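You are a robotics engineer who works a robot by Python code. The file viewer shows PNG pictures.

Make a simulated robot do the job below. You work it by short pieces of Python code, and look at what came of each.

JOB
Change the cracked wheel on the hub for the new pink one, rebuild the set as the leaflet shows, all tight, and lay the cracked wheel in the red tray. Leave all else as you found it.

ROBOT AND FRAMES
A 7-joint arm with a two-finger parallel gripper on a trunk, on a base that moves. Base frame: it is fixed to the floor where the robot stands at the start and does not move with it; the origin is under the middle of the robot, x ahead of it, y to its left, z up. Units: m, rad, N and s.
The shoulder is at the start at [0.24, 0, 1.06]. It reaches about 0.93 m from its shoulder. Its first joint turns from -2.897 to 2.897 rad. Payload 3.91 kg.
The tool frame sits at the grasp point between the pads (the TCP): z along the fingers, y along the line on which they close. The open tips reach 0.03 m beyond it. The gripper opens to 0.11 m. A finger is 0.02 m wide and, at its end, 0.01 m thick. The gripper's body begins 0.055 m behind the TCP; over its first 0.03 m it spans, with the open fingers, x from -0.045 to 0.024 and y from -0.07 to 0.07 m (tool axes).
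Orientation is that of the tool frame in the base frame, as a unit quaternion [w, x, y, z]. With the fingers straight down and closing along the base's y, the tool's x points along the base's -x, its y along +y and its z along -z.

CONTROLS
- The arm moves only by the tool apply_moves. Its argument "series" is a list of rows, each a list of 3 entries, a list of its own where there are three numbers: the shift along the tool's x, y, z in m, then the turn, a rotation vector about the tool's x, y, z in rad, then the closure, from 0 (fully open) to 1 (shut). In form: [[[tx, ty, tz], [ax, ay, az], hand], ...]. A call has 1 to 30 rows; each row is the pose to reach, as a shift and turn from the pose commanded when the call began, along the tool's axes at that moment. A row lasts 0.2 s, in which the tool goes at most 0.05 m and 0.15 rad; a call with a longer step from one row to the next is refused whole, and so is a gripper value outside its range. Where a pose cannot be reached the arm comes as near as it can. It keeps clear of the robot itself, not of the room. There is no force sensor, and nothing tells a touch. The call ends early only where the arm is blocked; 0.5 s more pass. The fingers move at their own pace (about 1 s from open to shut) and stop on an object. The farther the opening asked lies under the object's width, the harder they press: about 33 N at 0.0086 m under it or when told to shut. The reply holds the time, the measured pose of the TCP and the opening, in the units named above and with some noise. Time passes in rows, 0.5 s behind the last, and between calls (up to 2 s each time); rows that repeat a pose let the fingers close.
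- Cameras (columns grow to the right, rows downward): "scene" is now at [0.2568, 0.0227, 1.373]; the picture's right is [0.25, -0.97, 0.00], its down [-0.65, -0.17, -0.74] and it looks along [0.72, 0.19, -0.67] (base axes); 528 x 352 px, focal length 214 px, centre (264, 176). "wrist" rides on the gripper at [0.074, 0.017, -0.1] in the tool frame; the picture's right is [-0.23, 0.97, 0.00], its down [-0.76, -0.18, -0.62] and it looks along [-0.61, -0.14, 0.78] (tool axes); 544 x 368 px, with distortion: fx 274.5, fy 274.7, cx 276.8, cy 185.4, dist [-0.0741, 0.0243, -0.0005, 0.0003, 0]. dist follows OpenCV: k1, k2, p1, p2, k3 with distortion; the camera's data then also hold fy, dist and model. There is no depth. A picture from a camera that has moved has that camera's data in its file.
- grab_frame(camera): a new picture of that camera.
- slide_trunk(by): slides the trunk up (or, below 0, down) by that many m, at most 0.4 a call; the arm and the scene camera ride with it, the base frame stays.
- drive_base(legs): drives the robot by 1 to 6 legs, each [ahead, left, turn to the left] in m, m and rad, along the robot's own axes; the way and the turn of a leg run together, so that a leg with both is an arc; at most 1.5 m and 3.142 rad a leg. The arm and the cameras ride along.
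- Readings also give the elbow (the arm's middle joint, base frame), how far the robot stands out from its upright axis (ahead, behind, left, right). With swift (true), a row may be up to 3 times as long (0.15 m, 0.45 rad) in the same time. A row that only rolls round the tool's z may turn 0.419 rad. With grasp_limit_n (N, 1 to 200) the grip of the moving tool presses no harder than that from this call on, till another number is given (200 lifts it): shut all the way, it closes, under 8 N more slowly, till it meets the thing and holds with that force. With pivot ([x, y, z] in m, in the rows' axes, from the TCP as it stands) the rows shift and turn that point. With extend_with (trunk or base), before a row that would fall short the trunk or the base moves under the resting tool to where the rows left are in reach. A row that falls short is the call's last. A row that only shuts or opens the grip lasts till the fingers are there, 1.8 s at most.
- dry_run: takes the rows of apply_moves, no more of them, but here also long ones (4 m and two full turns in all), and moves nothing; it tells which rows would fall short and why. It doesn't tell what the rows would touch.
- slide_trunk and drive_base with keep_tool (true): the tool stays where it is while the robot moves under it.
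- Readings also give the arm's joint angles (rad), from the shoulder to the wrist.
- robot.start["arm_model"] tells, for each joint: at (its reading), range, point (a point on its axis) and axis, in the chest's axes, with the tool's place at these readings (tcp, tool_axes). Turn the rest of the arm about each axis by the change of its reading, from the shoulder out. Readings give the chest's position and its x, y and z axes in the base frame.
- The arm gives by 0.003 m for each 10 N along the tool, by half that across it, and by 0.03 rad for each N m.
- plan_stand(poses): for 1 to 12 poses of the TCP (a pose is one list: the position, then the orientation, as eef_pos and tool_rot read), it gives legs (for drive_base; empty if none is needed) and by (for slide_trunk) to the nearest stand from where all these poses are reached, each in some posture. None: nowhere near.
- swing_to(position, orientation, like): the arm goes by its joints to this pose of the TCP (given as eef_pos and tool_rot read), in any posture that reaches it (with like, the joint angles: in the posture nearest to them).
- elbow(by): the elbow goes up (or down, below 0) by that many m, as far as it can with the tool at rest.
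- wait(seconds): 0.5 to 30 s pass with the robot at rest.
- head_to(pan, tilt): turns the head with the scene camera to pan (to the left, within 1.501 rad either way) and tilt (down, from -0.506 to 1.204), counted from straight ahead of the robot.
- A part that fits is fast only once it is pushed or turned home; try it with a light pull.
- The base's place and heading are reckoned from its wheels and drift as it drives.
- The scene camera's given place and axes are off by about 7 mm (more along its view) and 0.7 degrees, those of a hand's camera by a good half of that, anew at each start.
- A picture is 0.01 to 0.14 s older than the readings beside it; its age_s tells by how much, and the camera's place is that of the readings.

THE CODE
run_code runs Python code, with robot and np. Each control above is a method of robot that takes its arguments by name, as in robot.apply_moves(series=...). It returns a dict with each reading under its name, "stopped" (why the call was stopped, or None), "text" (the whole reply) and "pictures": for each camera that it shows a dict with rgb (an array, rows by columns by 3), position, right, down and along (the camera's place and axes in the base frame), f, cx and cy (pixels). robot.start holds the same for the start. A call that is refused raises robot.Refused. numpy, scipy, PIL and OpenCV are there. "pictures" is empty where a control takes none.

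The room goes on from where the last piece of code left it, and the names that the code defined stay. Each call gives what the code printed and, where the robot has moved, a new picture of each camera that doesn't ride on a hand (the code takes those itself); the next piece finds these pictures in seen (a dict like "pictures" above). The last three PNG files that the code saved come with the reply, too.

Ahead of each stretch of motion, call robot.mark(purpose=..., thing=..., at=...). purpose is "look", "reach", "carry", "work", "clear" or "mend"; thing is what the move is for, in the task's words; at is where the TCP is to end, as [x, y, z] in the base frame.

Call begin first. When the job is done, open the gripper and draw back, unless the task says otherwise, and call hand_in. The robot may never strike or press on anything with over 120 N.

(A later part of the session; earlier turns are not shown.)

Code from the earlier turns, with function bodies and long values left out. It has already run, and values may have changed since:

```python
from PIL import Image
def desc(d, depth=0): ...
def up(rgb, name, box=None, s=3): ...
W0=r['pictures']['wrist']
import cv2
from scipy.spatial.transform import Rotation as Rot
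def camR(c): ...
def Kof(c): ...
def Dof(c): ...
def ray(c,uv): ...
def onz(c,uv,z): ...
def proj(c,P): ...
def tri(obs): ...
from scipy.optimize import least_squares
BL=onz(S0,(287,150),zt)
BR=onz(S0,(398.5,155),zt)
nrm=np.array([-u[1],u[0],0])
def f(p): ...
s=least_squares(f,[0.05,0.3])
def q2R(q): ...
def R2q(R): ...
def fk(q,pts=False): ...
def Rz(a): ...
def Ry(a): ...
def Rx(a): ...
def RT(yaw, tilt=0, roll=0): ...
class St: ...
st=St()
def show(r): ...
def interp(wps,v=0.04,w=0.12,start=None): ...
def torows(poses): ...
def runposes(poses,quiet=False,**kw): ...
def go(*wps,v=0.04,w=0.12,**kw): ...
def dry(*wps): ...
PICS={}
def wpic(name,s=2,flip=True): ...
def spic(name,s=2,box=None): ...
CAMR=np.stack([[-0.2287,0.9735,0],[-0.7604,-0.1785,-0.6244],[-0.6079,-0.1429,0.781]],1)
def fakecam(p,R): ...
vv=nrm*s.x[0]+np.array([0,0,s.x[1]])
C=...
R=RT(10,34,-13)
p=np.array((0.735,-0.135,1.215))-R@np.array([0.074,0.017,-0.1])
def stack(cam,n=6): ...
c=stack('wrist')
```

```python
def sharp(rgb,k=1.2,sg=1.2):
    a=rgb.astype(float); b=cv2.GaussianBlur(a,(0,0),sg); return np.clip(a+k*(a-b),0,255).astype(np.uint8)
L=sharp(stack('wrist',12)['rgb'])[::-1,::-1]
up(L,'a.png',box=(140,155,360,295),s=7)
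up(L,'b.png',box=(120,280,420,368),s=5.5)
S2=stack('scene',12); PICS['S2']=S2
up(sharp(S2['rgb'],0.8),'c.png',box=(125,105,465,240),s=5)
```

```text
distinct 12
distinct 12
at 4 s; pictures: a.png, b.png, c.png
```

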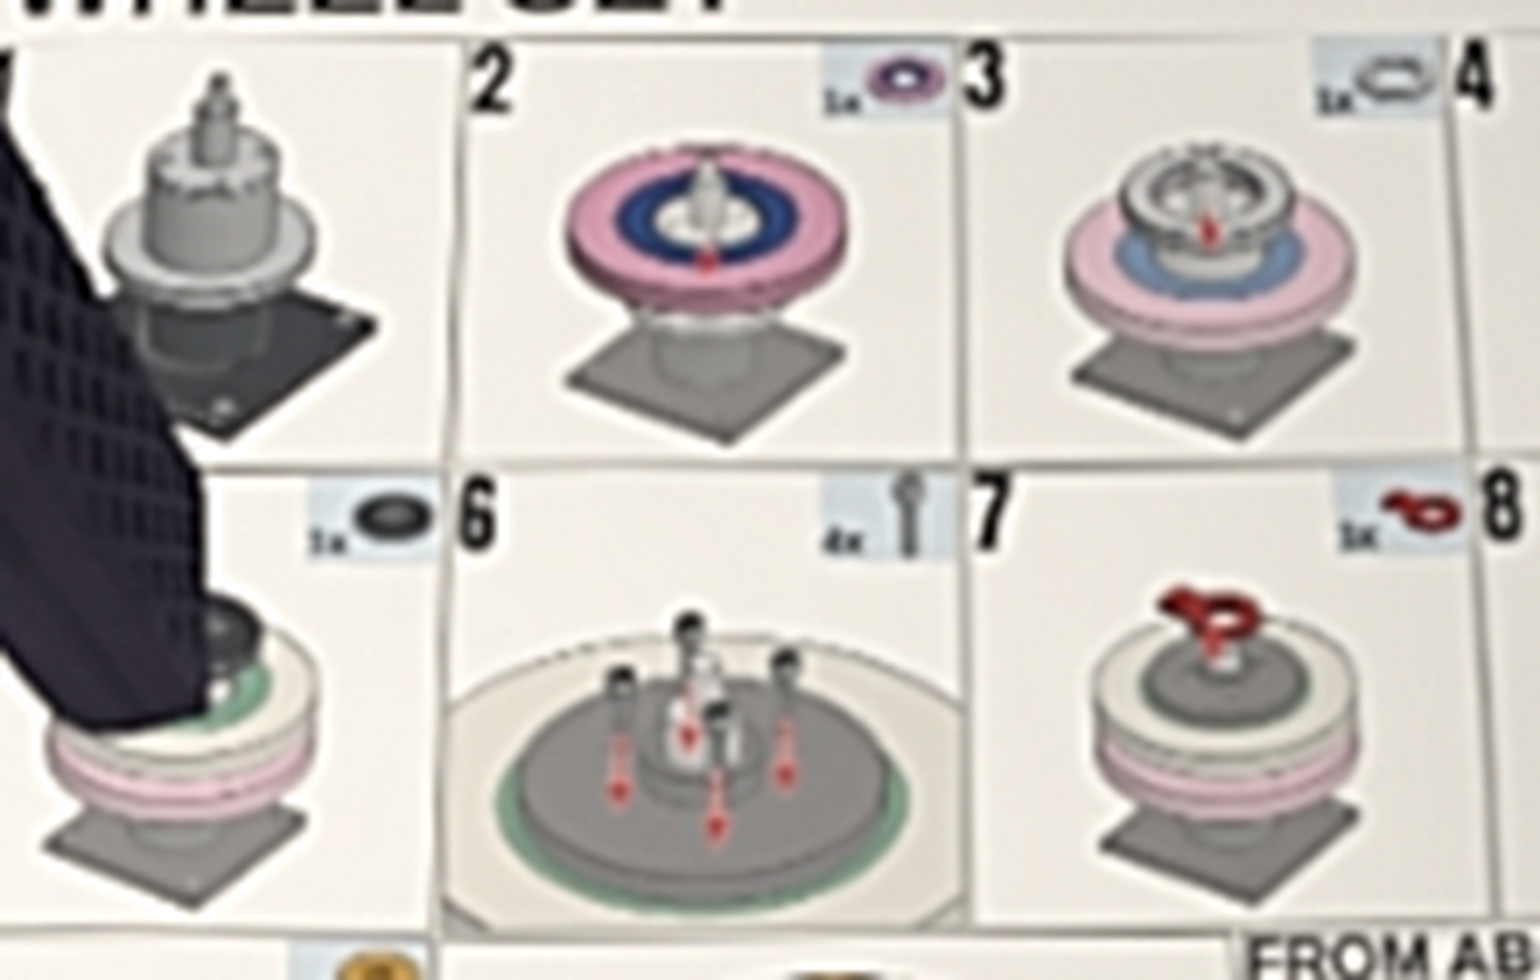

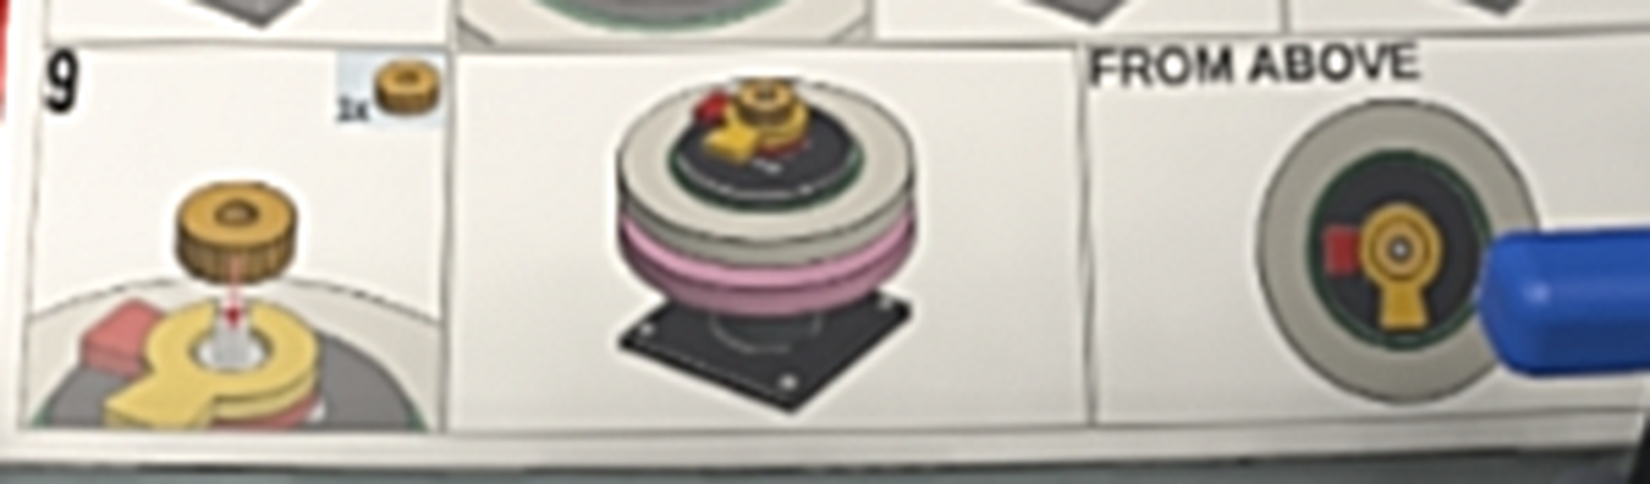

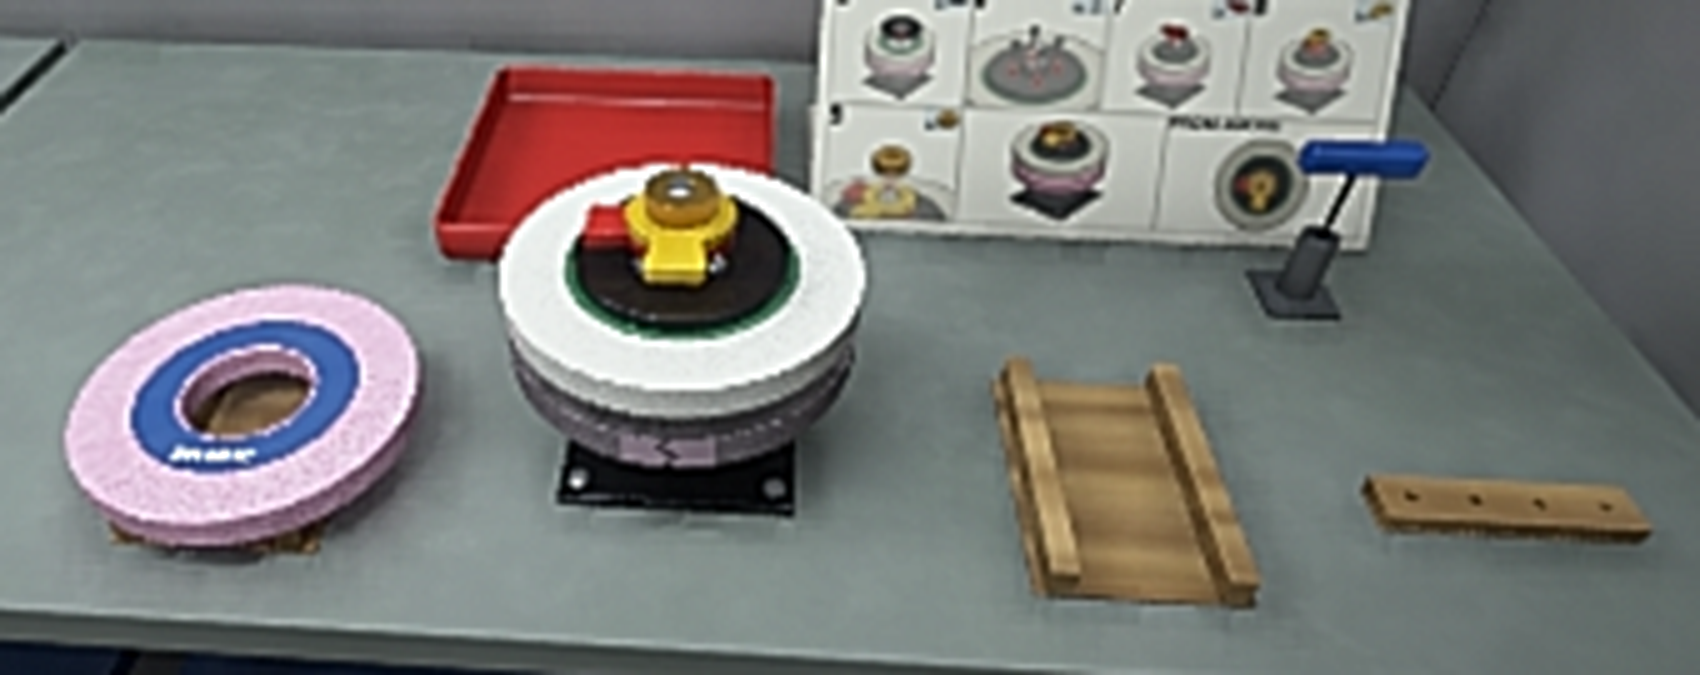

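```python
for i in range(4):
    r=robot.grab_frame(camera='wrist'); c=r['pictures']['wrist']; print(c['position'],c['along'],c['age_s'],list(r.keys()))
print(st.last['eef_pos'],st.last['tool_rot'])
Rl=q2R(st.last['tool_rot']); print(Rl.T@(c['position']-np.array(st.last['eef_pos'])), Rl.T@camR(c))
Rl=q2R(robot.start['tool_rot']); print(Rl.T@(W0['position']-np.array(robot.start['eef_pos'])), Rl.T@camR(W0))
W1=PICS['w1']
print('stud',tri([(W1,(857/3-.33,423/3-.33)),(S2,(125+678/5-.4,105+190/5-.4))]))
def overlay(c,name,circles=(),pts=(),lines=(),box=None,s=4,rgb=None):
    im=Image.fromarray(c['rgb'] if rgb is None else rgb); box=box or (0,0,im.width,im.height)
    box=tuple(int(b) for b in box)
    a=np.array(im.crop(box).resize((int((box[2]-box[0])*s),int((box[3]-box[1])*s)),Image.BICUBIC))
    T=lambda uv:((uv+0.5-np.array(box[:2]))*s-0.5)
    for (x,y,z,r_) in circles:
        t=np.linspace(0,2*np.pi,90,endpoint=False)
        for q in T(proj(c,np.c_[x+r_*np.cos(t),y+r_*np.sin(t),z+0*t])):
            if np.all(np.abs(q)<1e5): cv2.circle(a,(int(round(q[0])),int(round(q[1]))),1,(0,255,255),-1)
    for P in pts:
        q=T(proj(c,P))[0]; cv2.drawMarker(a,(int(round(q[0])),int(round(q[1]))),(255,0,255),cv2.MARKER_CROSS,14,1)
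    for P in lines:
        q=T(proj(c,P)); cv2.polylines(a,[np.round(q).astype(np.int32)],False,(255,0,255),1)
    Image.fromarray(a).save(name)
def circfit(c,uvs,z):
    P=np.array([onz(c,u_,z) for u_ in uvs])[:,:2]
    s_=least_squares(lambda p:np.linalg.norm(P-p[:2],axis=1)-p[2],[*P.mean(0),0.02]); return s_.x,np.abs(s_.fun).max()
wuv=np.array([(538,280),(570,145),(650,50),(1060,30),(1140,130),(1172,270),(1100,465),(855,585),(650,510),(570,410)])/3-.33
suv=np.array([(499,275),(520,222),(600,172),(760,174),(840,218),(868,275),(820,352),(680,390),(550,355)])/5-.4+(125,105)
for z in (1.0,1.01,1.02,1.03): print(z,circfit(W1,wuv,z),circfit(S2,suv,z))
```

```text
[ 0.7304 -0.1305  1.2167] [ 0.9357  0.1632 -0.3127] 0.026 ['stopped', 'text', 'taken', 'pictures']
[ 0.7304 -0.1305  1.2167] [ 0.9357  0.1632 -0.3127] 0.026 ['stopped', 'text', 'taken', 'pictures']
[ 0.7304 -0.1305  1.2167] [ 0.9357  0.1632 -0.3127] 0.026 ['stopped', 'text', 'taken', 'pictures']
[ 0.7304 -0.1305  1.2167] [ 0.9357  0.1632 -0.3127] 0.026 ['stopped', 'text', 'taken', 'pictures']
[0.8458, -0.11, 1.1721] [0.285, -0.188, 0.94, -0.006]
[ 0.072   0.0161 -0.1014] [[-0.225  -0.7606 -0.609 ]
 [ 0.9743 -0.1772 -0.1387]
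 [-0.0024 -0.6246  0.7809]]
[ 0.0739  0.017  -0.1007] [[-0.2287 -0.7604 -0.6079]
 [ 0.9735 -0.1785 -0.1429]
 [ 0.0002 -0.6245  0.7811]]
stud (array([0.709 , 0.1476, 1.0689]), [array([ 4.6, -1.1]), array([ 1.4, -0.2])])
1.0 (array([0.7174, 0.1461, 0.1055]), np.float64(0.0017586066976113118)) (array([0.7374, 0.1577, 0.1072]), np.float64(0.0032071482007650087))
1.01 (array([0.7131, 0.1453, 0.1015]), np.float64(0.0016914073575907407)) (array([0.7246, 0.154 , 0.1044]), np.float64(0.0031212807776372503))
1.02 (array([0.7088, 0.1445, 0.0975]), np.float64(0.0016242080184149799)) (array([0.7117, 0.1504, 0.1015]), np.float64(0.003035413357010852))
1.03 (array([0.7045, 0.1437, 0.0934]), np.float64(0.0015570086778395609)) (array([0.6988, 0.1468, 0.0986]), np.float64(0.002949545934899017))
at 4 s; pictures: none, as the robot has not moved
```

```python
LOG=[]
def snap(name,n=4,s=3,box=None,save=True):
    ims=[robot.grab_frame(camera='wrist')['pictures']['wrist'] for _ in range(n)]
    c=dict(ims[0]); c['rgb']=np.mean([i['rgb'].astype(float) for i in ims],0).round().astype(np.uint8)
    c['cmd']=(st.p.copy(),st.R.copy()); c['meas']=(np.array(st.last['eef_pos']),q2R(st.last['tool_rot'])); c['q']=st.last['joint angles']; c['chest']=st.last['chest position']; c['w']=st.last['gripper_width']
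    PICS[name]=c
    if save: up(c['rgb'],name+'.png',s=s,box=box)
    return c
H=np.array([0.709,0.146])
wps=[([0.78,0.0,1.165],RT(-50,12)),([*H,1.15],RT(-120))]
dry(*wps,([*H,1.13],RT(-190)),([*H,1.12],RT(-260)))
```

```text
would fall short: row 3, 4 (row 3: joint 7 at its end (1 is at the shoulder); short by 0.006 m and 1.868 rad; another posture of the arm reaches the last pose; with extend_with the robot looks for a place from which the rows are in reach)
at 4 s; pictures: scene
```

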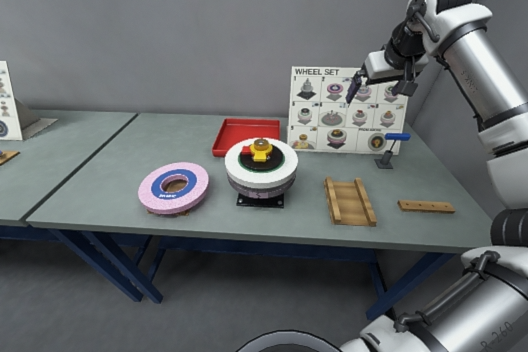

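```python
def torows(poses):
    rows=[]; prev=np.zeros(3)
    for p,R,g in poses:
        rv=Rot.from_matrix(st.R.T@R).as_rotvec(); a=np.linalg.norm(rv)
        ax=rv/a if a>1e-9 else (prev/np.linalg.norm(prev) if np.linalg.norm(prev)>1e-9 else np.array([0,0,1.]))
        rv=min([rv+2*np.pi*k*ax for k in (-2,-1,0,1,2)],key=lambda v:np.linalg.norm(v-prev)); prev=rv
        rows.append([(st.R.T@(p-st.p)).tolist(),rv.tolist(),float(np.clip(g,0,1))])
    return rows
dry(*wps,([*H,1.13],RT(-190)),([*H,1.12],RT(-260)))
robot.mark(purpose='reach',thing='knurled nut on the hub',at=[0.709,0.146,1.086])
r=go(*wps,v=0.04,w=0.14)
c=snap('w2')
```

```text
every row is in reach
t 8.6 pos [0.7055 0.1528 1.1518] err_mm [-3.5  6.8  1.8] rot err [-0.     0.016 -0.009] w 0.1098 stop None
   q [0.555, 2.065, -1.286, 1.503, -1.065, 1.862, 0.058] elbow [0.5252, -0.1337, 1.238] chest [0.1409, 0.0003, 1.0612] base [-0.0015, -0.0041, 0.002]
at 9 s; pictures: scene, w2.png
```

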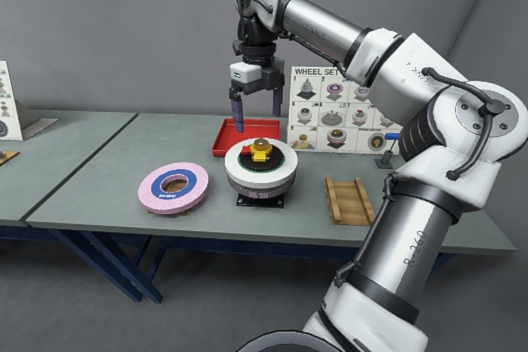

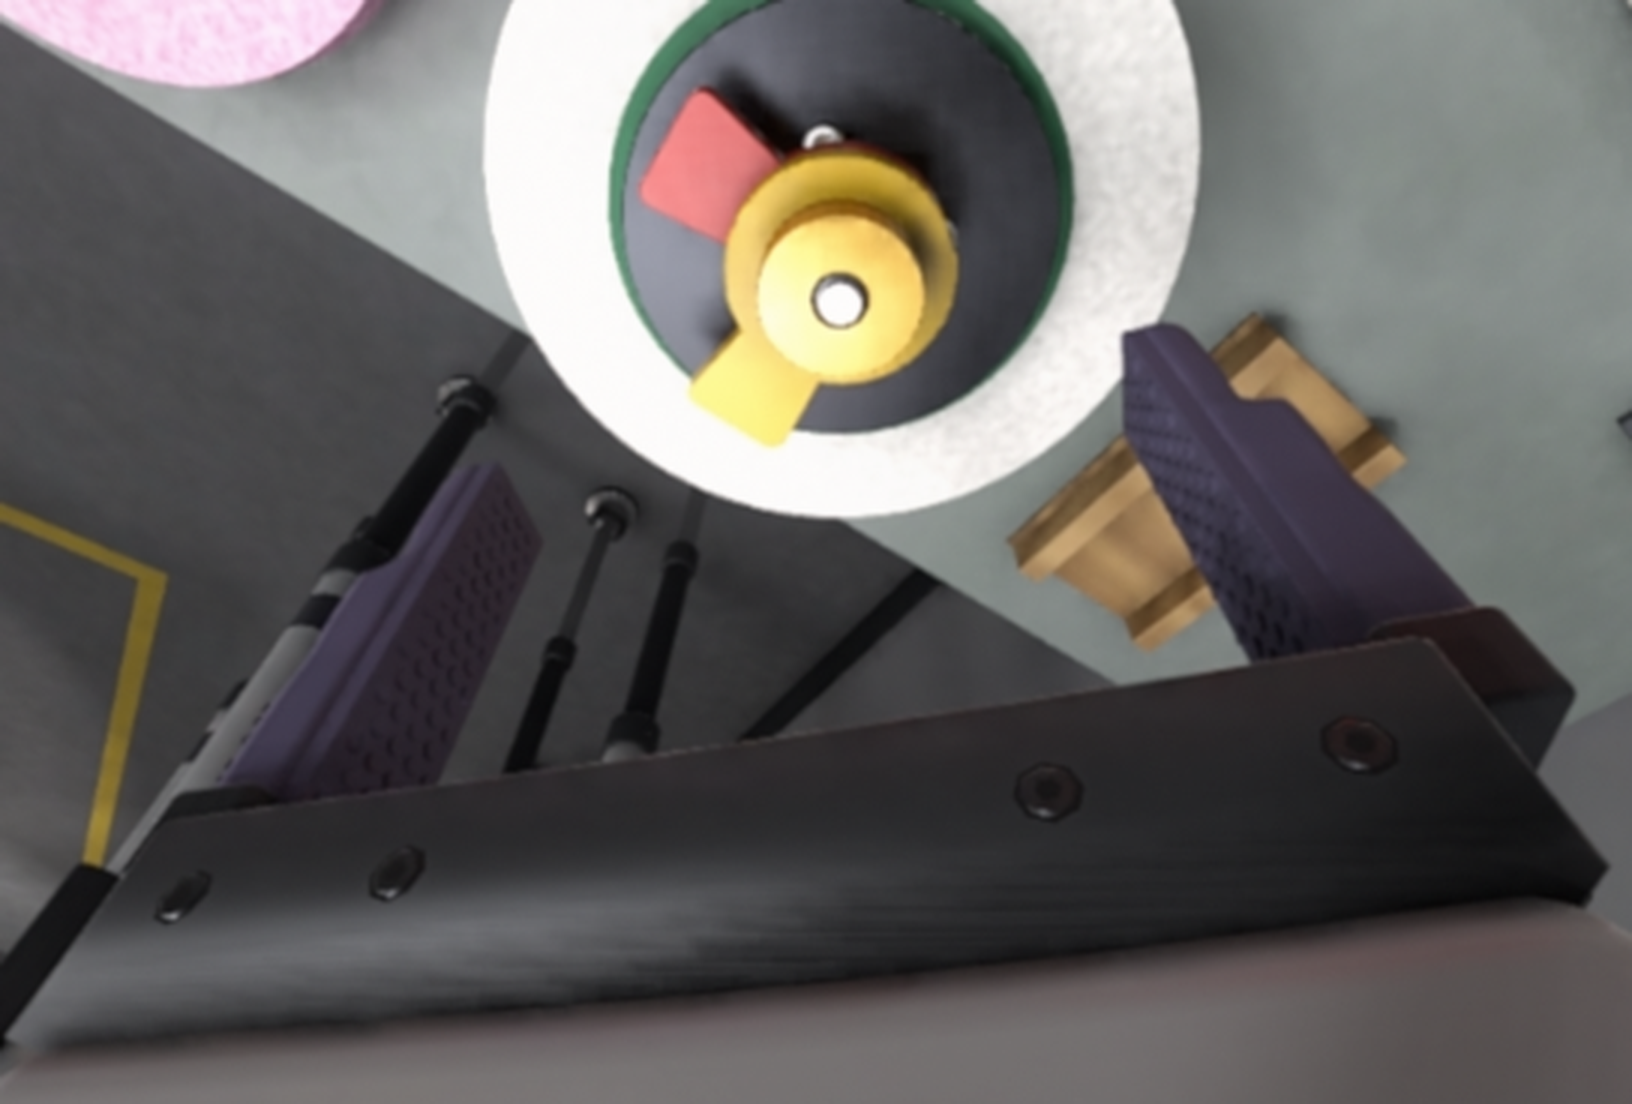

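```python
CP0=np.array([0.074,0.017,-0.1])
CR0=np.stack([[-0.2287,0.9735,0.0],[-0.7604,-0.1786,-0.6245],[-0.6079,-0.1428,0.7811]],1); U,_,Vt=np.linalg.svd(CR0); CR0=U@Vt
def tool_from_cam(c):
    R=camR(c)@CR0.T; return np.array(c['position'])-R@CP0,R
for n,c,q,ch,e in [('w0',W0,robot.start['joint angles'],robot.start['chest position'],robot.start['eef_pos']),('w1',W1,[0.592, 1.965, -1.127, 1.6, -1.127, 1.969, -2.304],[0.1407, 0.0005, 1.0612],[0.6787,0.1334,1.1608]),('leaf',PICS['leaf'],[0.967, 1.778, -1.038, 1.449, -1.62, 1.574, -3.012],[0.1409, 0.0006, 1.0612],[0.8458,-0.11,1.1721]),('w2',PICS['w2'],st.last['joint angles'],st.last['chest position'],st.last['eef_pos'])]:
    p,R=tool_from_cam(c); T,R_=fk(q)
    print(n,p,np.array(e),T+ch,Rot.from_matrix(R@R_.T).as_rotvec(),R[:,2],np.degrees(np.arctan2(-R[1,0],-R[0,0])))
print(st.last['text'])
```

```text
w0 [0.3997 0.27   1.1521] [0.3996 0.27   1.1514] [0.4    0.2704 1.1522] [-0.0005 -0.0003  0.0019] [-0.     -0.0002 -1.    ] 0.00043667404377643155
w1 [0.6796 0.1343 1.1613] [0.6787 0.1334 1.1608] [0.6805 0.135  1.161 ] [-0.0017  0.0032  0.0002] [-0.0051 -0.0041 -1.    ] 20.118077579011793
leaf [ 0.8468 -0.1098  1.1745] [ 0.8458 -0.11    1.1721] [ 0.8475 -0.1095  1.173 ] [-0.0021  0.0012  0.0037] [ 0.5377  0.0983 -0.8374] 25.20670979311755
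w2 [0.7057 0.1523 1.1521] [0.7055 0.1528 1.1518] [0.7061 0.1523 1.1522] [0.0019 0.0001 0.0011] [-0.0129 -0.0011 -0.9999] -120.5110023238893
time: 8.6
eef_pos: [0.7055, 0.1528, 1.1518]
tool_rot: [-0.004, 0.868, 0.496, -0.007]
gripper_width: 0.1098
joint angles: [0.555, 2.065, -1.286, 1.503, -1.065, 1.862, 0.058]
elbow: [0.5252, -0.1337, 1.238]
joints allow a turn about the tool's z of: [2.967, -3.142]
trunk travel left (down, up): [-0.575, 0.107]
robot x, y, heading: [-0.0015, -0.0041, 0.002]
stands out: [0.784, 0.34, 0.34, 0.34]
chest position: [0.1409, 0.0003, 1.0612]
chest axes: [[1.0, 0.0, 0.0], [0.0, 1.0, 0.0001], [0.0, -0.0001, 1.0]]
head pan, tilt: [0.257, 0.731]
at 9 s; pictures: none, as the robot has not moved
```

```python
from scipy.ndimage import map_coordinates, gaussian_filter
def best_tool(c):
    p,R=tool_from_cam(c); T,R_=fk(c['q']); T=T+np.array(c['chest'])+np.array([-0.0004,-0.0003,0])
    pm,Rm=c['meas']
    return (p+T+pm)/3, Rot.from_matrix(np.array([R,R,R_,Rm])).mean().as_matrix()
W1.update(q=[0.592, 1.965, -1.127, 1.6, -1.127, 1.969, -2.304],chest=[0.1407, 0.0005, 1.0612],meas=(np.array([0.6787,0.1334,1.1608]),tool_from_cam(W1)[1]))
st.p,st.R=best_tool(PICS['w2']); print(st.p)
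HE=np.zeros(6)
def cam(c,he=None,d=None):
    he=HE if he is None else he
    if 'tool' not in c: c['tool']=best_tool(c)
    p,R=c['tool']
    if d is None: d=c.get('d',np.zeros(6))
    p=p+d[:3]; R=Rot.from_rotvec(d[3:]).as_matrix()@R
    M=R@Rot.from_rotvec(he[3:]).as_matrix()@CR0
    o={k:c[k] for k in ('f','fy','cx','cy','dist','rgb')}
    o['position']=p+R@(CP0+he[:3]); o['right'],o['down'],o['along']=M[:,0],M[:,1],M[:,2]; o['tp']=p; o['tR']=R
    return o
def norm_pts(c,uv): 
    p=cv2.undistortPointsIter(np.array(uv,float).reshape(-1,1,2),Kof(c),Dof(c),None,None,(3,50,1e-10))[:,0]; return np.c_[p,np.ones(len(p))]
def find_edges(c,P,P2,rng=5,sign=0,chan=None,minv=6):
    # P: 3D points on the edge; P2: the same shifted outward; returns sub-pixel edge points
    uv=proj(c,P); tn=np.gradient(uv,axis=0); n=np.c_[tn[:,1],-tn[:,0]]; n/=np.linalg.norm(n,axis=1)[:,None]
    n*=np.sign(np.sum(n*(proj(c,P2)-uv),1))[:,None]
    im=c['rgb'].astype(float); h,w=im.shape[:2]
    ims=[gaussian_filter(im[...,k],0.6) for k in range(3)] if chan is None else [gaussian_filter(im@np.array(chan,float),0.6)]
    ts=np.arange(-rng-1,rng+1.01,0.25); out=[]
    for a,b in zip(uv,n):
        q=a+ts[:,None]*b
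        if q[:,0].min()<1 or q[:,1].min()<1 or q[:,0].max()>w-2 or q[:,1].max()>h-2: continue
        pr=np.array([map_coordinates(I,[q[:,1],q[:,0]],order=1) for I in ims]); g=(pr[:,4:]-pr[:,:-4]); tt=ts[2:-2]
        g=np.sqrt((g**2).mean(0)) if sign==0 else sign*g.mean(0)
        i=np.argmax(g)
        if i<2 or i>len(g)-3 or g[i]<minv: continue
        lo,hi=max(0,i-4),min(len(g),i+5); wv=np.clip(g[lo:hi]-0.6*g[i],0,None)
        out.append(a+b*np.sum(tt[lo:hi]*wv)/wv.sum())
    return np.array(out).reshape(-1,2)
def circ_edges(c,x,y,z,r_,arc=(0,360),n=120,**kw):
    t=np.radians(np.linspace(arc[0],arc[1],max(6,int(n*(arc[1]-arc[0])/360))))
    U=np.c_[np.cos(t),np.sin(t),0*t]
    return find_edges(c,np.array([x,y,z])+r_*U,np.array([x,y,z])+(r_+0.001)*U,**kw)
def circ_res(c,npts,x,y,z,r_):
    d=npts@camR(c).T; o=np.array(c['position']); lam=(z-o[2])/d[:,2]; P=o+d*lam[:,None]
    return (np.hypot(P[:,0]-x,P[:,1]-y)-r_)*c['f']/lam
W2=PICS['w2']
print(tri([(cam(W1),(857/3-.33,423/3-.33)),(cam(W2),(839.5/3-.33,301/3-.33))]))
print('nut top',tri([(cam(W1),(857/3-.33,419/3-.33)),(cam(W2),(839.5/3-.33,299/3-.33))]))
wuv2=np.array([(484,150),(510,15),(1165,15),(1200,140),(1120,372),(840,517),(560,380)])/3-.33
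g1=np.array([(648,310),(700,185),(850,121),(1010,190),(1060,310),(1030,410),(680,415)])/3-.33
g2=np.array([(609,190),(650,60),(1020,50),(1074,190),(1040,310),(640,300)])/3-.33
for z in (1.01,1.02,1.03): print(z,circfit(cam(W1),wuv,z)[0],circfit(cam(W2),wuv2,z)[0],circfit(cam(W1),g1,z)[0],circfit(cam(W2),g2,z)[0])
```

```text
[0.7056 0.1524 1.152 ]
(array([0.7097, 0.1488, 1.0653]), [array([ 5.9, -2.2]), array([6.6, 2.9])])
nut top (array([0.7095, 0.1487, 1.0635]), [array([ 5.8, -2.1]), array([6.4, 2.8])])
1.01 [0.713  0.1452 0.1014] [0.7053 0.1518 0.1008] [0.7129 0.1445 0.0657] [0.7078 0.1531 0.0656]
1.02 [0.7087 0.1444 0.0974] [0.7076 0.1541 0.0966] [0.7085 0.1437 0.0631] [0.7099 0.1554 0.0629]
1.03 [0.7044 0.1436 0.0934] [0.7098 0.1565 0.0924] [0.7042 0.1429 0.0605] [0.7121 0.1576 0.0601]
at 9 s; pictures: none, as the robot has not moved
```

```python
H=np.array([0.709,0.149])
r=go(([*H,1.135],RT(-200),0.2),([*H,1.112],RT(-280),0.4),v=0.04,w=0.15-1e-3)
W3=snap('w3'); print(r['text'].split('\n')[6], best_tool(W3)[0])
```

```text
t 13.0 pos [0.7085 0.1495 1.1104] err_mm [-0.5  0.5 -1.6] rot err [-0.    -0.003  0.   ] w 0.0656 stop None
   q [0.607, 2.096, -1.388, 1.592, -1.037, 1.717, 2.819] elbow [0.5112, -0.1453, 1.2458] chest [0.1395, 0.0003, 1.0596] base [-0.0015, -0.0041, 0.002]
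joints allow a turn about the tool's z of: [0.175, -5.934] [0.7082 0.1494 1.1114]
at 13 s; pictures: scene, w3.png
```

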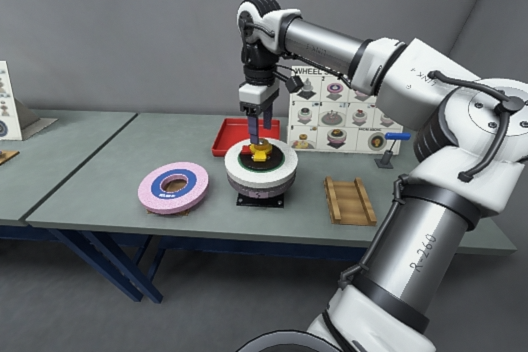

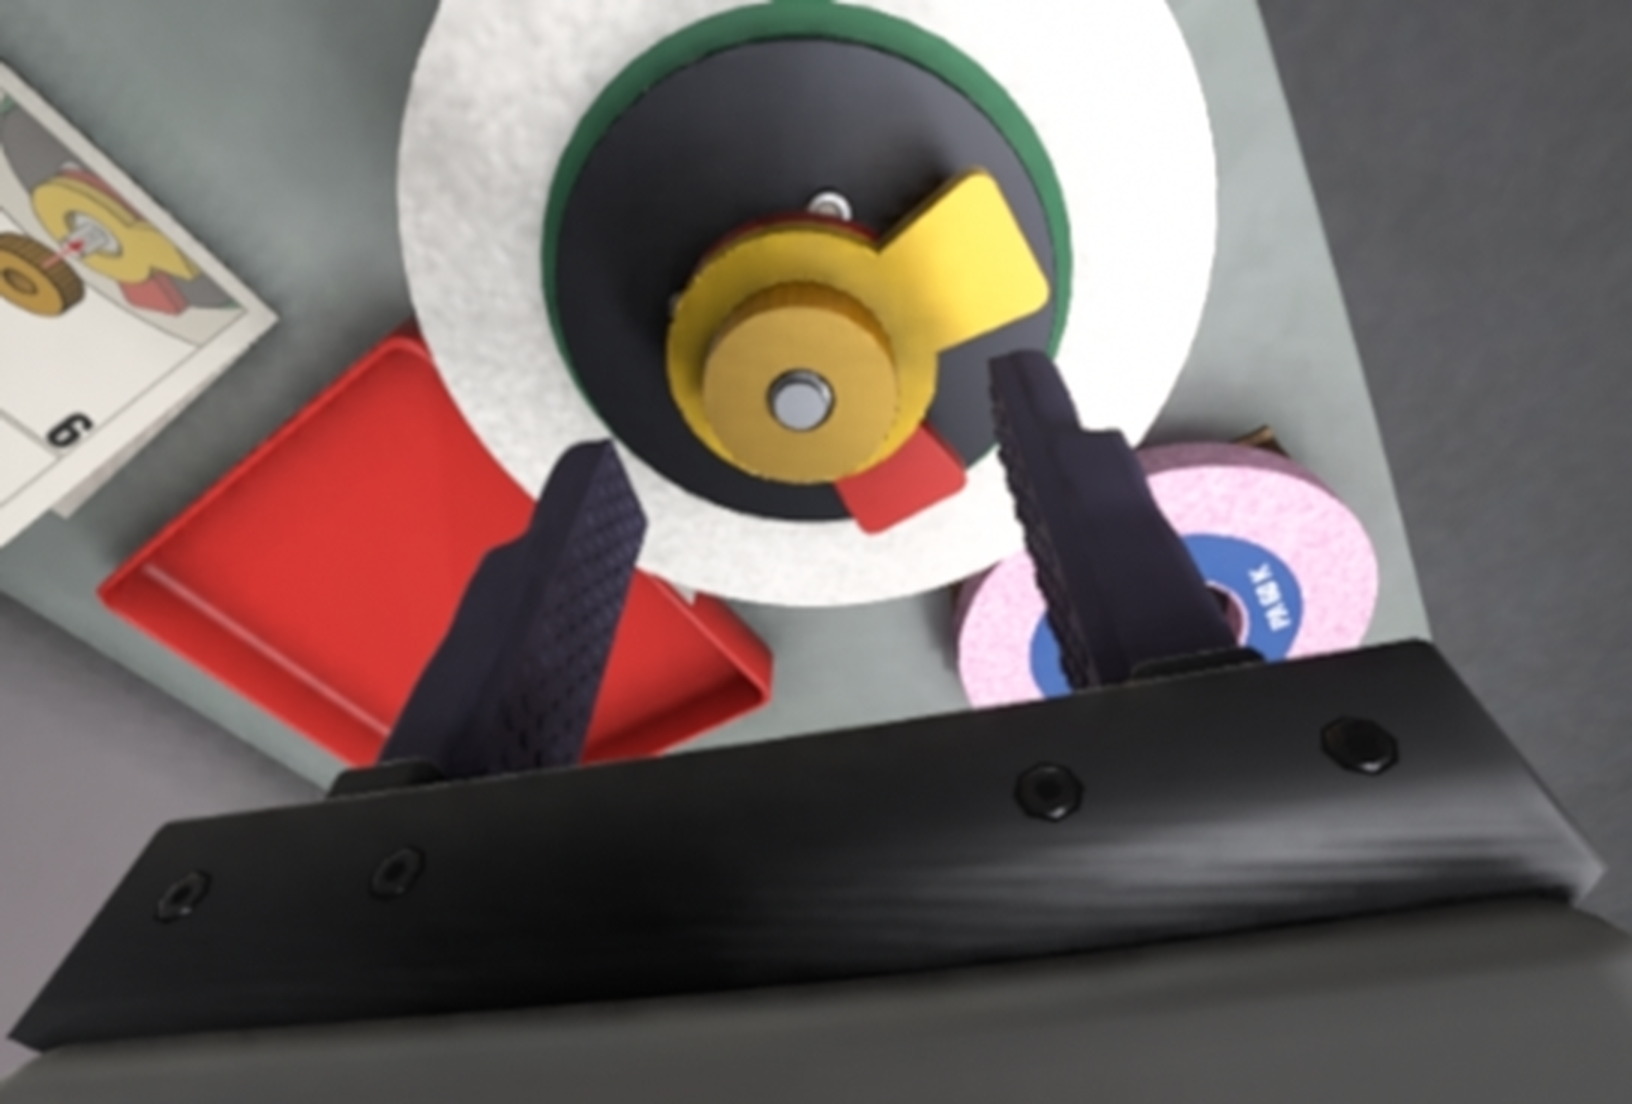

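```python
def px(x,y,s=3,o=(0,0)): return np.array([(x+.5)/s-.5+o[0],(y+.5)/s-.5+o[1]])
def pxs(l,s=3,o=(0,0)): return np.array([px(*a,s=s,o=o) for a in l])
CIR={'white':[1.02,0.097],'green':[1.02,0.063],'nut':[1.062,0.02]}
COBS=[('w1','white',wuv),('w2','white',wuv2),('w3','white',pxs([(398,180),(438,5),(1160,5),(1216,190),(1140,445),(810,606),(540,505),(420,330)])),
('w1','green',g1),('w2','green',g2),('w3','green',pxs([(542,260),(600,110),(800,1),(1010,100),(1072,260),(1055,360),(575,390)])),
('w1','nut',pxs([(785,415),(855,351),(929,415),(857,484)])),('w2','nut',pxs([(757,295),(840,212),(922,295),(840,382)])),('w3','nut',pxs([(703,395),(800,304),(897,395),(800,482)]))]
POBS=[('w1','stud',px(857,423)),('w2','stud',px(839.5,301)),('w3','stud',px(800,404)),
 ('w1','leafBL',px(729,605)),('w3','leafBL',px(277,319)),('leaf','leafBL',np.array([543,367])-px(186,1015,4,(70,110))),
 ('w1','railFarL',px(428,385)),('w2','railFarL',px(1283,331))][:6]
FOBS=[(px(497,462),(0.01,-0.0549,0.03)),(px(543,542),(-0.01,-0.0549,0.03)),(px(1122,336),(0.01,0.0549,0.03)),(px(611,439),(0.01,-0.0328,0.03)),(px(648,522),(-0.01,-0.0328,0.03)),(px(989,359),(0.01,0.0328,0.03))]
PTS={'stud':np.array([0.709,0.149,1.065]),'leafBL':BL.copy()}
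def toolcam(he=None):
    return cam({**{k:W1[k] for k in ('f','fy','cx','cy','dist','rgb')},'tool':(np.zeros(3),np.eye(3))},he)
def ba(fw=1.0,cw=0.3,verbose=True):
    global HE,H
    names=sorted({o[0] for o in COBS}|{o[0] for o in POBS}); cn=sorted({o[1] for o in COBS}); pn=sorted({o[1] for o in POBS})
    NP=[norm_pts(PICS[n],uv) for n,_,uv in COBS]
    x0=np.r_[HE,H,np.concatenate([CIR[k][:2] for k in cn]),np.concatenate([PTS[k] for k in pn]),np.concatenate([PICS[n].get('d',np.zeros(6)) for n in names])]
    def un(x):
        i=8; C={k:x[i+2*j:i+2*j+2] for j,k in enumerate(cn)}; i+=2*len(cn)
        P={k:x[i+3*j:i+3*j+3] for j,k in enumerate(pn)}; i+=3*len(pn)
        D={k:x[i+6*j:i+6*j+6] for j,k in enumerate(names)}
        return x[:6],x[6:8],C,P,D
    def res(x,parts=False):
        he,h,C,P,D=un(x); cs={n:cam(PICS[n],he,D[n]) for n in names}; out=[]
        for (n,k,uv),npt in zip(COBS,NP):
            out.append(circ_res(cs[n],npt,*h,*C[k])/cw*min(1,np.sqrt(20/len(uv))))
        for n,k,uv in POBS: out.append((proj(cs[n],P[k])[0]-uv)/0.4)
        tc=toolcam(he); out.append(np.concatenate([(proj(tc,P_)[0]-uv)/fw for uv,P_ in FOBS]))
        out.append(he/np.array([.004]*3+[.007]*3))
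        if 'stud' in P: out.append((P['stud'][:2]-h)/0.0001)
        for n in names: out.append(D[n]/np.array([.0004]*3+[.0015]*3))
        return out if parts else np.concatenate(out)
    s_=least_squares(res,x0,x_scale=1e-3,loss='soft_l1',f_scale=1.5); he,h,C,P,D=un(s_.x)
    HE=he.copy(); H=h.copy()
    for k in cn: CIR[k]=list(C[k])
    for k in pn: PTS[k]=P[k].copy()
    for n in names: PICS[n]['d']=D[n].copy()
    sd=np.sqrt(np.diag(np.linalg.inv(s_.jac.T@s_.jac)))
    if verbose:
        print('HE',HE,'sd',sd[:6]); print('H',H,sd[6:8]); print({k:np.round(C[k],4).tolist() for k in cn},{k:P[k].round(4).tolist() for k in pn})
        o=res(s_.x,True); print('circ rms',[(n,k,round(float(np.sqrt(np.mean(a**2))),2)) for (n,k,_),a in zip(COBS,o)]); print('pts',[(n,k,a.round(1).tolist()) for (n,k,_),a in zip(POBS,o[len(COBS):])]); print('fing',o[len(COBS)+len(POBS)]*fw)
        for n in names: print(n,(D[n]*1000).round(1))
ba(fw=5,cw=0.7)
new=[]
for n in ('w1','w2','w3'):
    c=cam(PICS[n])
    for k,kw in [('white',dict(sign=-1,rng=3,minv=15)),('green',dict(sign=1,rng=2.5,minv=25)),('nut',dict(rng=2))]:
        if k=='nut': new+= [o for o in COBS if o[0]==n and o[1]==k]; continue
        e=circ_edges(c,*H,*CIR[k],**kw); rr=circ_res(c,norm_pts(c,e),*H,*CIR[k]); e=e[np.abs(rr-np.median(rr))<1.0]; new.append((n,k,e))
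COBS=new
ba(fw=5,cw=0.3)
overlay(cam(W3),'a.png',circles=[(*H,*CIR[k]) for k in CIR],box=(120,0,420,220),s=5)
```

```text
Traceback (most recent call last):
  File "code17", line 35, in ba
    s_=least_squares(res,x0,x_scale=1e-3,loss='soft_l1',f_scale=1.5); he,h,C,P,D=un(s_.x)
  File "code17", line 26, in res
    he,h,C,P,D=un(x); cs={n:cam(PICS[n],he,D[n]) for n in names}; out=[]
                            ~~~^^^^^^^^^^^^^^^^^
  File "code15", line 12, in cam
    if 'tool' not in c: c['tool']=best_tool(c)
                                  ~~~~~~~~~^^^
  File "code15", line 4, in best_tool
    p,R=tool_from_cam(c); T,R_=fk(c['q']); T=T+np.array(c['chest'])+np.array([-0.0004,-0.0003,0])
                                  ~^^^^^
KeyError: 'q'
at 13 s; pictures: none, as the robot has not moved
```

```python
c=PICS['leaf']; c.update(q=[0.967, 1.778, -1.038, 1.449, -1.62, 1.574, -3.012],chest=[0.1409, 0.0006, 1.0612],meas=(np.array([0.8458,-0.11,1.1721]),q2R([0.285, -0.188, 0.94, -0.006])))
ba(fw=5,cw=0.7)
new=[]
for n in ('w1','w2','w3'):
    c=cam(PICS[n])
    for k,kw in [('white',dict(sign=-1,rng=3,minv=15)),('green',dict(sign=1,rng=2.5,minv=25)),('nut',dict(rng=2))]:
        if k=='nut': new+= [o for o in COBS if o[0]==n and o[1]==k]; continue
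        e=circ_edges(c,*H,*CIR[k],**kw); rr=circ_res(c,norm_pts(c,e),*H,*CIR[k]); e=e[np.abs(rr-np.median(rr))<1.0]; new.append((n,k,e))
COBS=new
ba(fw=5,cw=0.3)
overlay(cam(W3),'a.png',circles=[(*H,*CIR[k]) for k in CIR],box=(120,0,420,220),s=5)
```

```text
HE [-0.0008  0.0042  0.0025 -0.0019  0.0046 -0.006 ] sd [0.0013 0.0008 0.0018 0.0024 0.0038 0.0047]
H [0.711  0.1502] [0.0003 0.0003]
{'green': [1.0085, 0.0658], 'nut': [1.059, 0.0199], 'white': [1.0086, 0.1005]} {'leafBL': [0.9404, 0.109, 0.8844], 'stud': [0.711, 0.1502, 1.0605]}
circ rms [('w1', 'white', 1.74), ('w2', 'white', 1.88), ('w3', 'white', 1.13), ('w1', 'green', 1.07), ('w2', 'green', 1.72), ('w3', 'green', 1.76), ('w1', 'nut', 1.15), ('w2', 'nut', 1.78), ('w3', 'nut', 0.73)]
pts [('w1', 'stud', [0.8, -1.2]), ('w2', 'stud', [-0.2, 0.8]), ('w3', 'stud', [-0.2, 0.2]), ('w1', 'leafBL', [-0.1, 0.2]), ('w3', 'leafBL', [0.1, -0.1]), ('leaf', 'leafBL', [-0.0, -0.0])]
fing [ 1.7593 -0.2435  1.8302  1.271  -1.8927 -0.8594  1.1181 -0.6798  1.8541
  1.1385 -2.031   0.3659]
leaf [ 0. -0. -0. -0. -0. -0.]
w1 [ 0.   0.5 -0.1  0.3 -1.1  0.2]
w2 [-0.2 -0.   0.2  0.  -0.1 -0. ]
w3 [ 0.1 -0.4 -0.1 -1.3  0.2  0. ]
HE [-0.0015  0.0039  0.0031 -0.0026  0.0074 -0.0068] sd [0.0009 0.0006 0.0018 0.0014 0.0022 0.0046]
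H [0.7112 0.1502] [0.0003 0.0003]
{'green': [1.008, 0.0661], 'nut': [1.0583, 0.0198], 'white': [1.0076, 0.1007]} {'leafBL': [0.9407, 0.1091, 0.8831], 'stud': [0.7112, 0.1503, 1.0601]}
circ rms [('w1', 'white', 0.25), ('w1', 'green', 0.26), ('w1', 'nut', 2.04), ('w2', 'white', 0.26), ('w2', 'green', 0.26), ('w2', 'nut', 4.29), ('w3', 'white', 0.4), ('w3', 'green', 0.45), ('w3', 'nut', 1.0)]
pts [('w1', 'stud', [0.3, -0.1]), ('w2', 'stud', [0.2, 0.6]), ('w3', 'stud', [-0.0, -0.4]), ('w1', 'leafBL', [-0.4, 1.3]), ('w3', 'leafBL', [0.8, -0.3]), ('leaf', 'leafBL', [-0.1, 0.1])]
fing [ 1.2202 -0.0411  1.3701  1.6816 -1.1353 -0.8327  0.8151 -0.5124  1.6087
  1.5244 -1.5456  0.4254]
leaf [ 0.  -0.   0.  -0.1 -0.2 -0.2]
w1 [-0.1  0.8  0.   0.2 -0.8  0.1]
w2 [-0.2 -0.1 -0.2 -0.1 -0.6 -0. ]
w3 [ 0.3 -0.5  0.2 -1.2 -0.   0.2]
at 13 s; pictures: a.png
```

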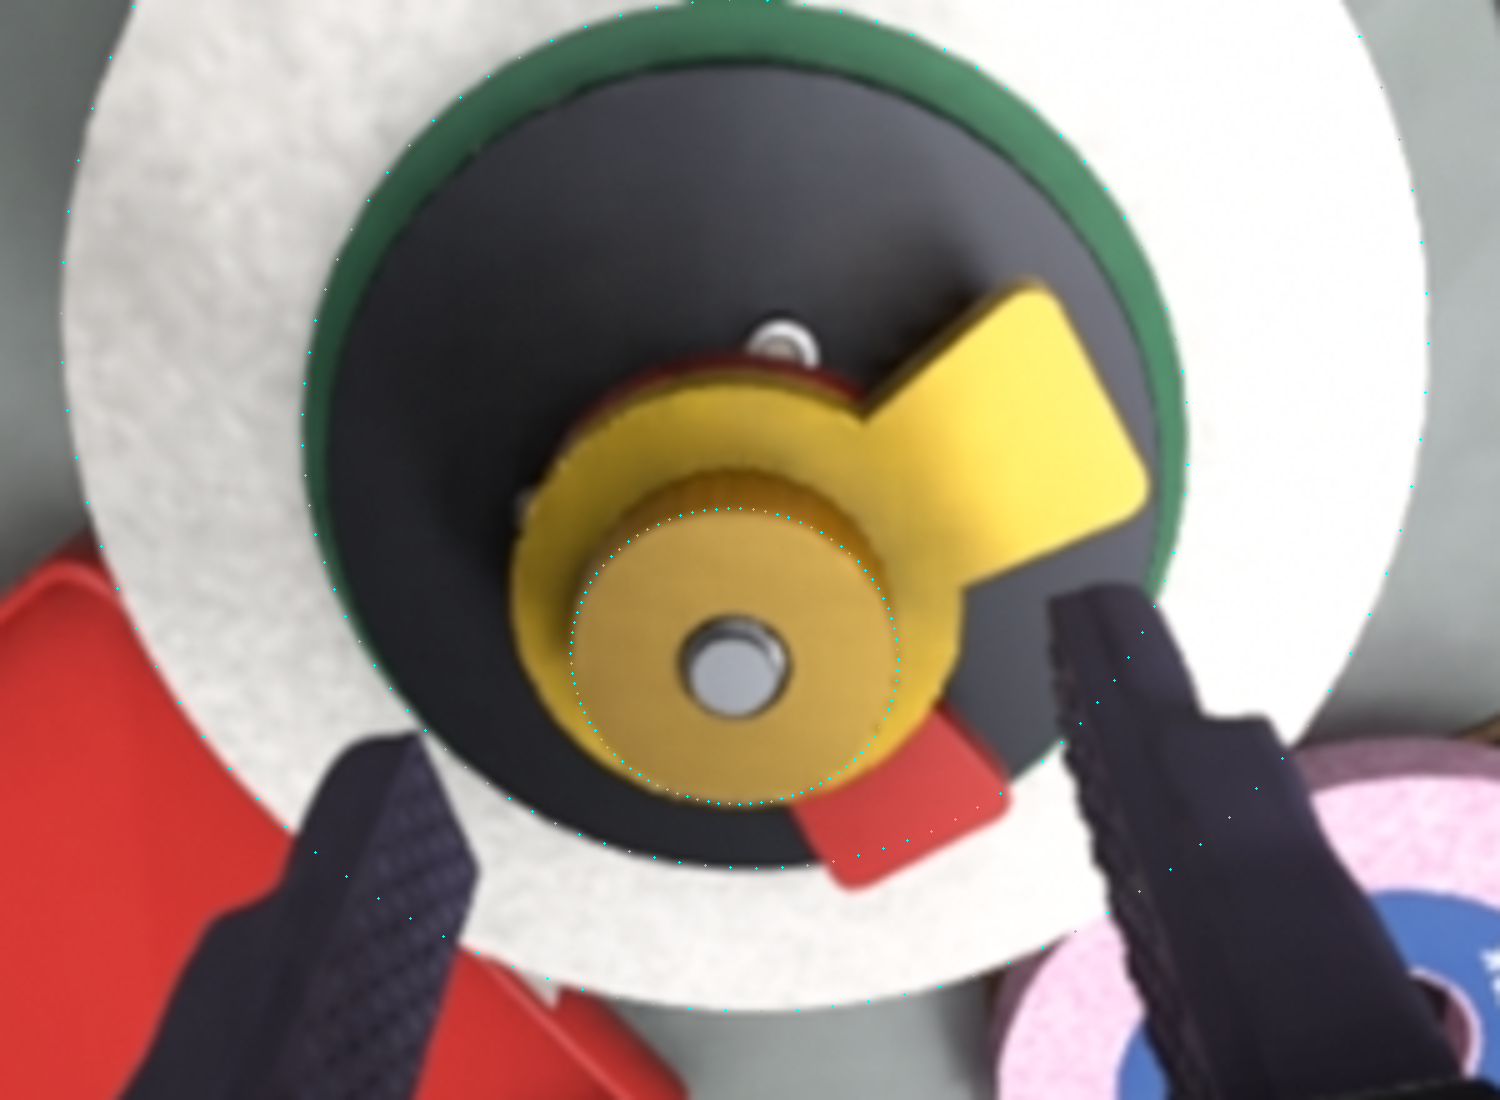

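```python
c3=cam(W3); c2=cam(W2); c1=cam(W1)
def zfor(c,uv,r_,z0=1.04):
    return least_squares(lambda z:np.linalg.norm(onz(c,uv,z[0])[:2]-H)-r_,[z0]).x[0]
def rzfit(obs,z0=1.04,r0=0.03):
    s_=least_squares(lambda p:np.concatenate([circ_res(c,norm_pts(c,uv),*H,p[0],p[1]) for c,uv in obs]),[z0,r0],x_scale=1e-3); return s_.x,s_.fun.round(1)
P5=lambda l:pxs(l,5,(120,0))
print('nut bottom',zfor(c3,P5([(740,468)])[0],0.02),zfor(c1,px(855,333),0.02),zfor(c2,px(840,199),0.02))
print('yellow ring top',rzfit([(c3,P5([(510,590),(580,445),(745,383),(963,605),(920,725),(560,720)])),(c2,pxs([(723,262),(840,151),(958,265)])),(c1,pxs([(753,390),(959,385)]))]))
print('flange top',rzfit([(c3,P5([(326,440),(745,70),(1160,420),(740,868)])),(c2,pxs([(620,210),(840,434),(1062,215)])),(c1,pxs([(855,514),(661,320),(1048,320),(850,153)]))],1.018,.06))
def polar(P): d=np.array(P)[...,:2]-H; return np.round(np.hypot(d[...,0],d[...,1]),4),np.round(np.degrees(np.arctan2(d[...,1],d[...,0])),1)
for nm,o in [('y corner A',[(c3,px(983,170)),(c1,px(787,210)),(c2,px(777,449))]),('y corner B',[(c3,px(1054,301)),(c1,px(912,205)),(c2,px(686,393))]),
 ('y root A',[(c3,px(880,253)),(c1,px(803,307))]),('y root B',[(c3,px(938,352)),(c1,px(901,300)),(c2,px(738,330))]),
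 ('r corner A',[(c3,px(969,481)),(c1,px(1037,321)),(c2,px(637,192))]),('r corner B',[(c3,px(869,537)),(c1,px(1033,424)),(c2,px(702,88))])]:
    P,e=tri(o); print(nm,P,polar(P),e)
for c,uv in [(c3,px(829,211)),(c2,px(822,142)),(c1,px(784,302)),(c1,px(921,297))]:
    print([polar(onz(c,uv,z)) for z in (1.018,1.022,1.026)])
```

```text
nut bottom 1.0458163506570224 1.0464862568388469 1.0472100225887404
yellow ring top (array([1.0437, 0.0294]), array([ 0.1, -0.8,  0.1, -0.3,  0.3, -0.3, -0. ,  0.6,  0.3,  0.1,  0.1]))
flange top (array([1.0179, 0.06  ]), array([-0. , -1.2,  0.7, -1.1,  0.6,  0.4,  1.1, -0.4,  0.3,  0.2, -0.3]))
y corner A [0.6631 0.1259 1.043 ] (np.float64(0.0539), np.float64(-153.1)) [array([ 0.1, -1.1]), array([0.2, 0.7]), array([-0.4, -0.1])]
y corner B [0.6575 0.1562 1.0434] (np.float64(0.054), np.float64(173.7)) [array([-0.7, -0.2]), array([-0.6,  0.2]), array([-1.,  0.])]
y root A [0.6866 0.1326 1.0458] (np.float64(0.0303), np.float64(-144.4)) [array([ 0.2, -0.5]), array([0.2, 0.3])]
y root B [0.6824 0.1582 1.0433] (np.float64(0.0299), np.float64(164.6)) [array([ 0.9, -0.3]), array([-0.1,  0.5]), array([ 0.2, -0.3])]
r corner A [0.6868 0.1987 1.0335] (np.float64(0.0543), np.float64(116.8)) [array([ 0.4, -0.3]), array([-0.4,  0.4]), array([-0.4, -0.3])]
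r corner B [0.7165 0.2038 1.0372] (np.float64(0.0538), np.float64(84.3)) [array([-0.4,  1.1]), array([-1.8, -0.6]), array([-1.6, -0.7])]
[(np.float64(0.0266), np.float64(-125.0)), (np.float64(0.0277), np.float64(-124.6)), (np.float64(0.0288), np.float64(-124.2))]
[(np.float64(0.0269), np.float64(56.8)), (np.float64(0.0277), np.float64(56.3)), (np.float64(0.0285), np.float64(55.9))]
[(np.float64(0.0278), np.float64(-122.7)), (np.float64(0.0286), np.float64(-125.3)), (np.float64(0.0295), np.float64(-127.8))]
[(np.float64(0.0277), np.float64(142.1)), (np.float64(0.0285), np.float64(144.8)), (np.float64(0.0293), np.float64(147.4))]
at 13 s; pictures: none, as the robot has not moved
```

```python
def gw(w): return 1-w/0.11
def roll(ang,dz=0,g=None,step=0.41,ease=True,**kw):
    # ang>0: clockwise seen from above (about the tool's z); pure roll rows
    n=int(np.ceil(abs(ang)/step)); 
    if ease and abs(ang)>0.6:
        n+=1; wts=np.r_[0.45,np.ones(n-2),0.55]
    else: wts=np.ones(n)
    ss=np.cumsum(wts)/wts.sum(); g=st.g if g is None else g
    return runposes([(st.p+np.array([0,0,dz*s_]),st.R@Rz(ang*s_),g) for s_ in ss],**kw)
def grip(g,**kw): return runposes([(st.p,st.R,g)],**kw)
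def yaw_of(R): return np.degrees(np.arctan2(-R[1,0],-R[0,0]))
r=go(([0.7115,0.1503,1.0785],RT(-280),gw(0.056),0.015),quiet=True)
show(r)
r=grip(1.0)
c=snap('w4',box=(120,0,420,260),s=4)
```

```text
t 14.0 pos [0.7098 0.149  1.0782] err_mm [-1.7 -1.3 -0.3] rot err [0. 0. 0.] w 0.0554 stop None
   q [0.613, 2.059, -1.428, 1.642, -1.07, 1.662, 2.834] elbow [0.516, -0.155, 1.2304] chest [0.1395, 0.0002, 1.0596] base [-0.0015, -0.0041, 0.002]
t 15.1 pos [0.7098 0.1491 1.0777] err_mm [-1.7 -1.2 -0.8] rot err [0. 0. 0.] w 0.0394 stop None
   q [0.613, 2.059, -1.428, 1.644, -1.072, 1.662, 2.834] elbow [0.516, -0.155, 1.2304] chest [0.1395, 0.0002, 1.0596] base [-0.0015, -0.0041, 0.002]
at 15 s; pictures: scene, w4.png
```

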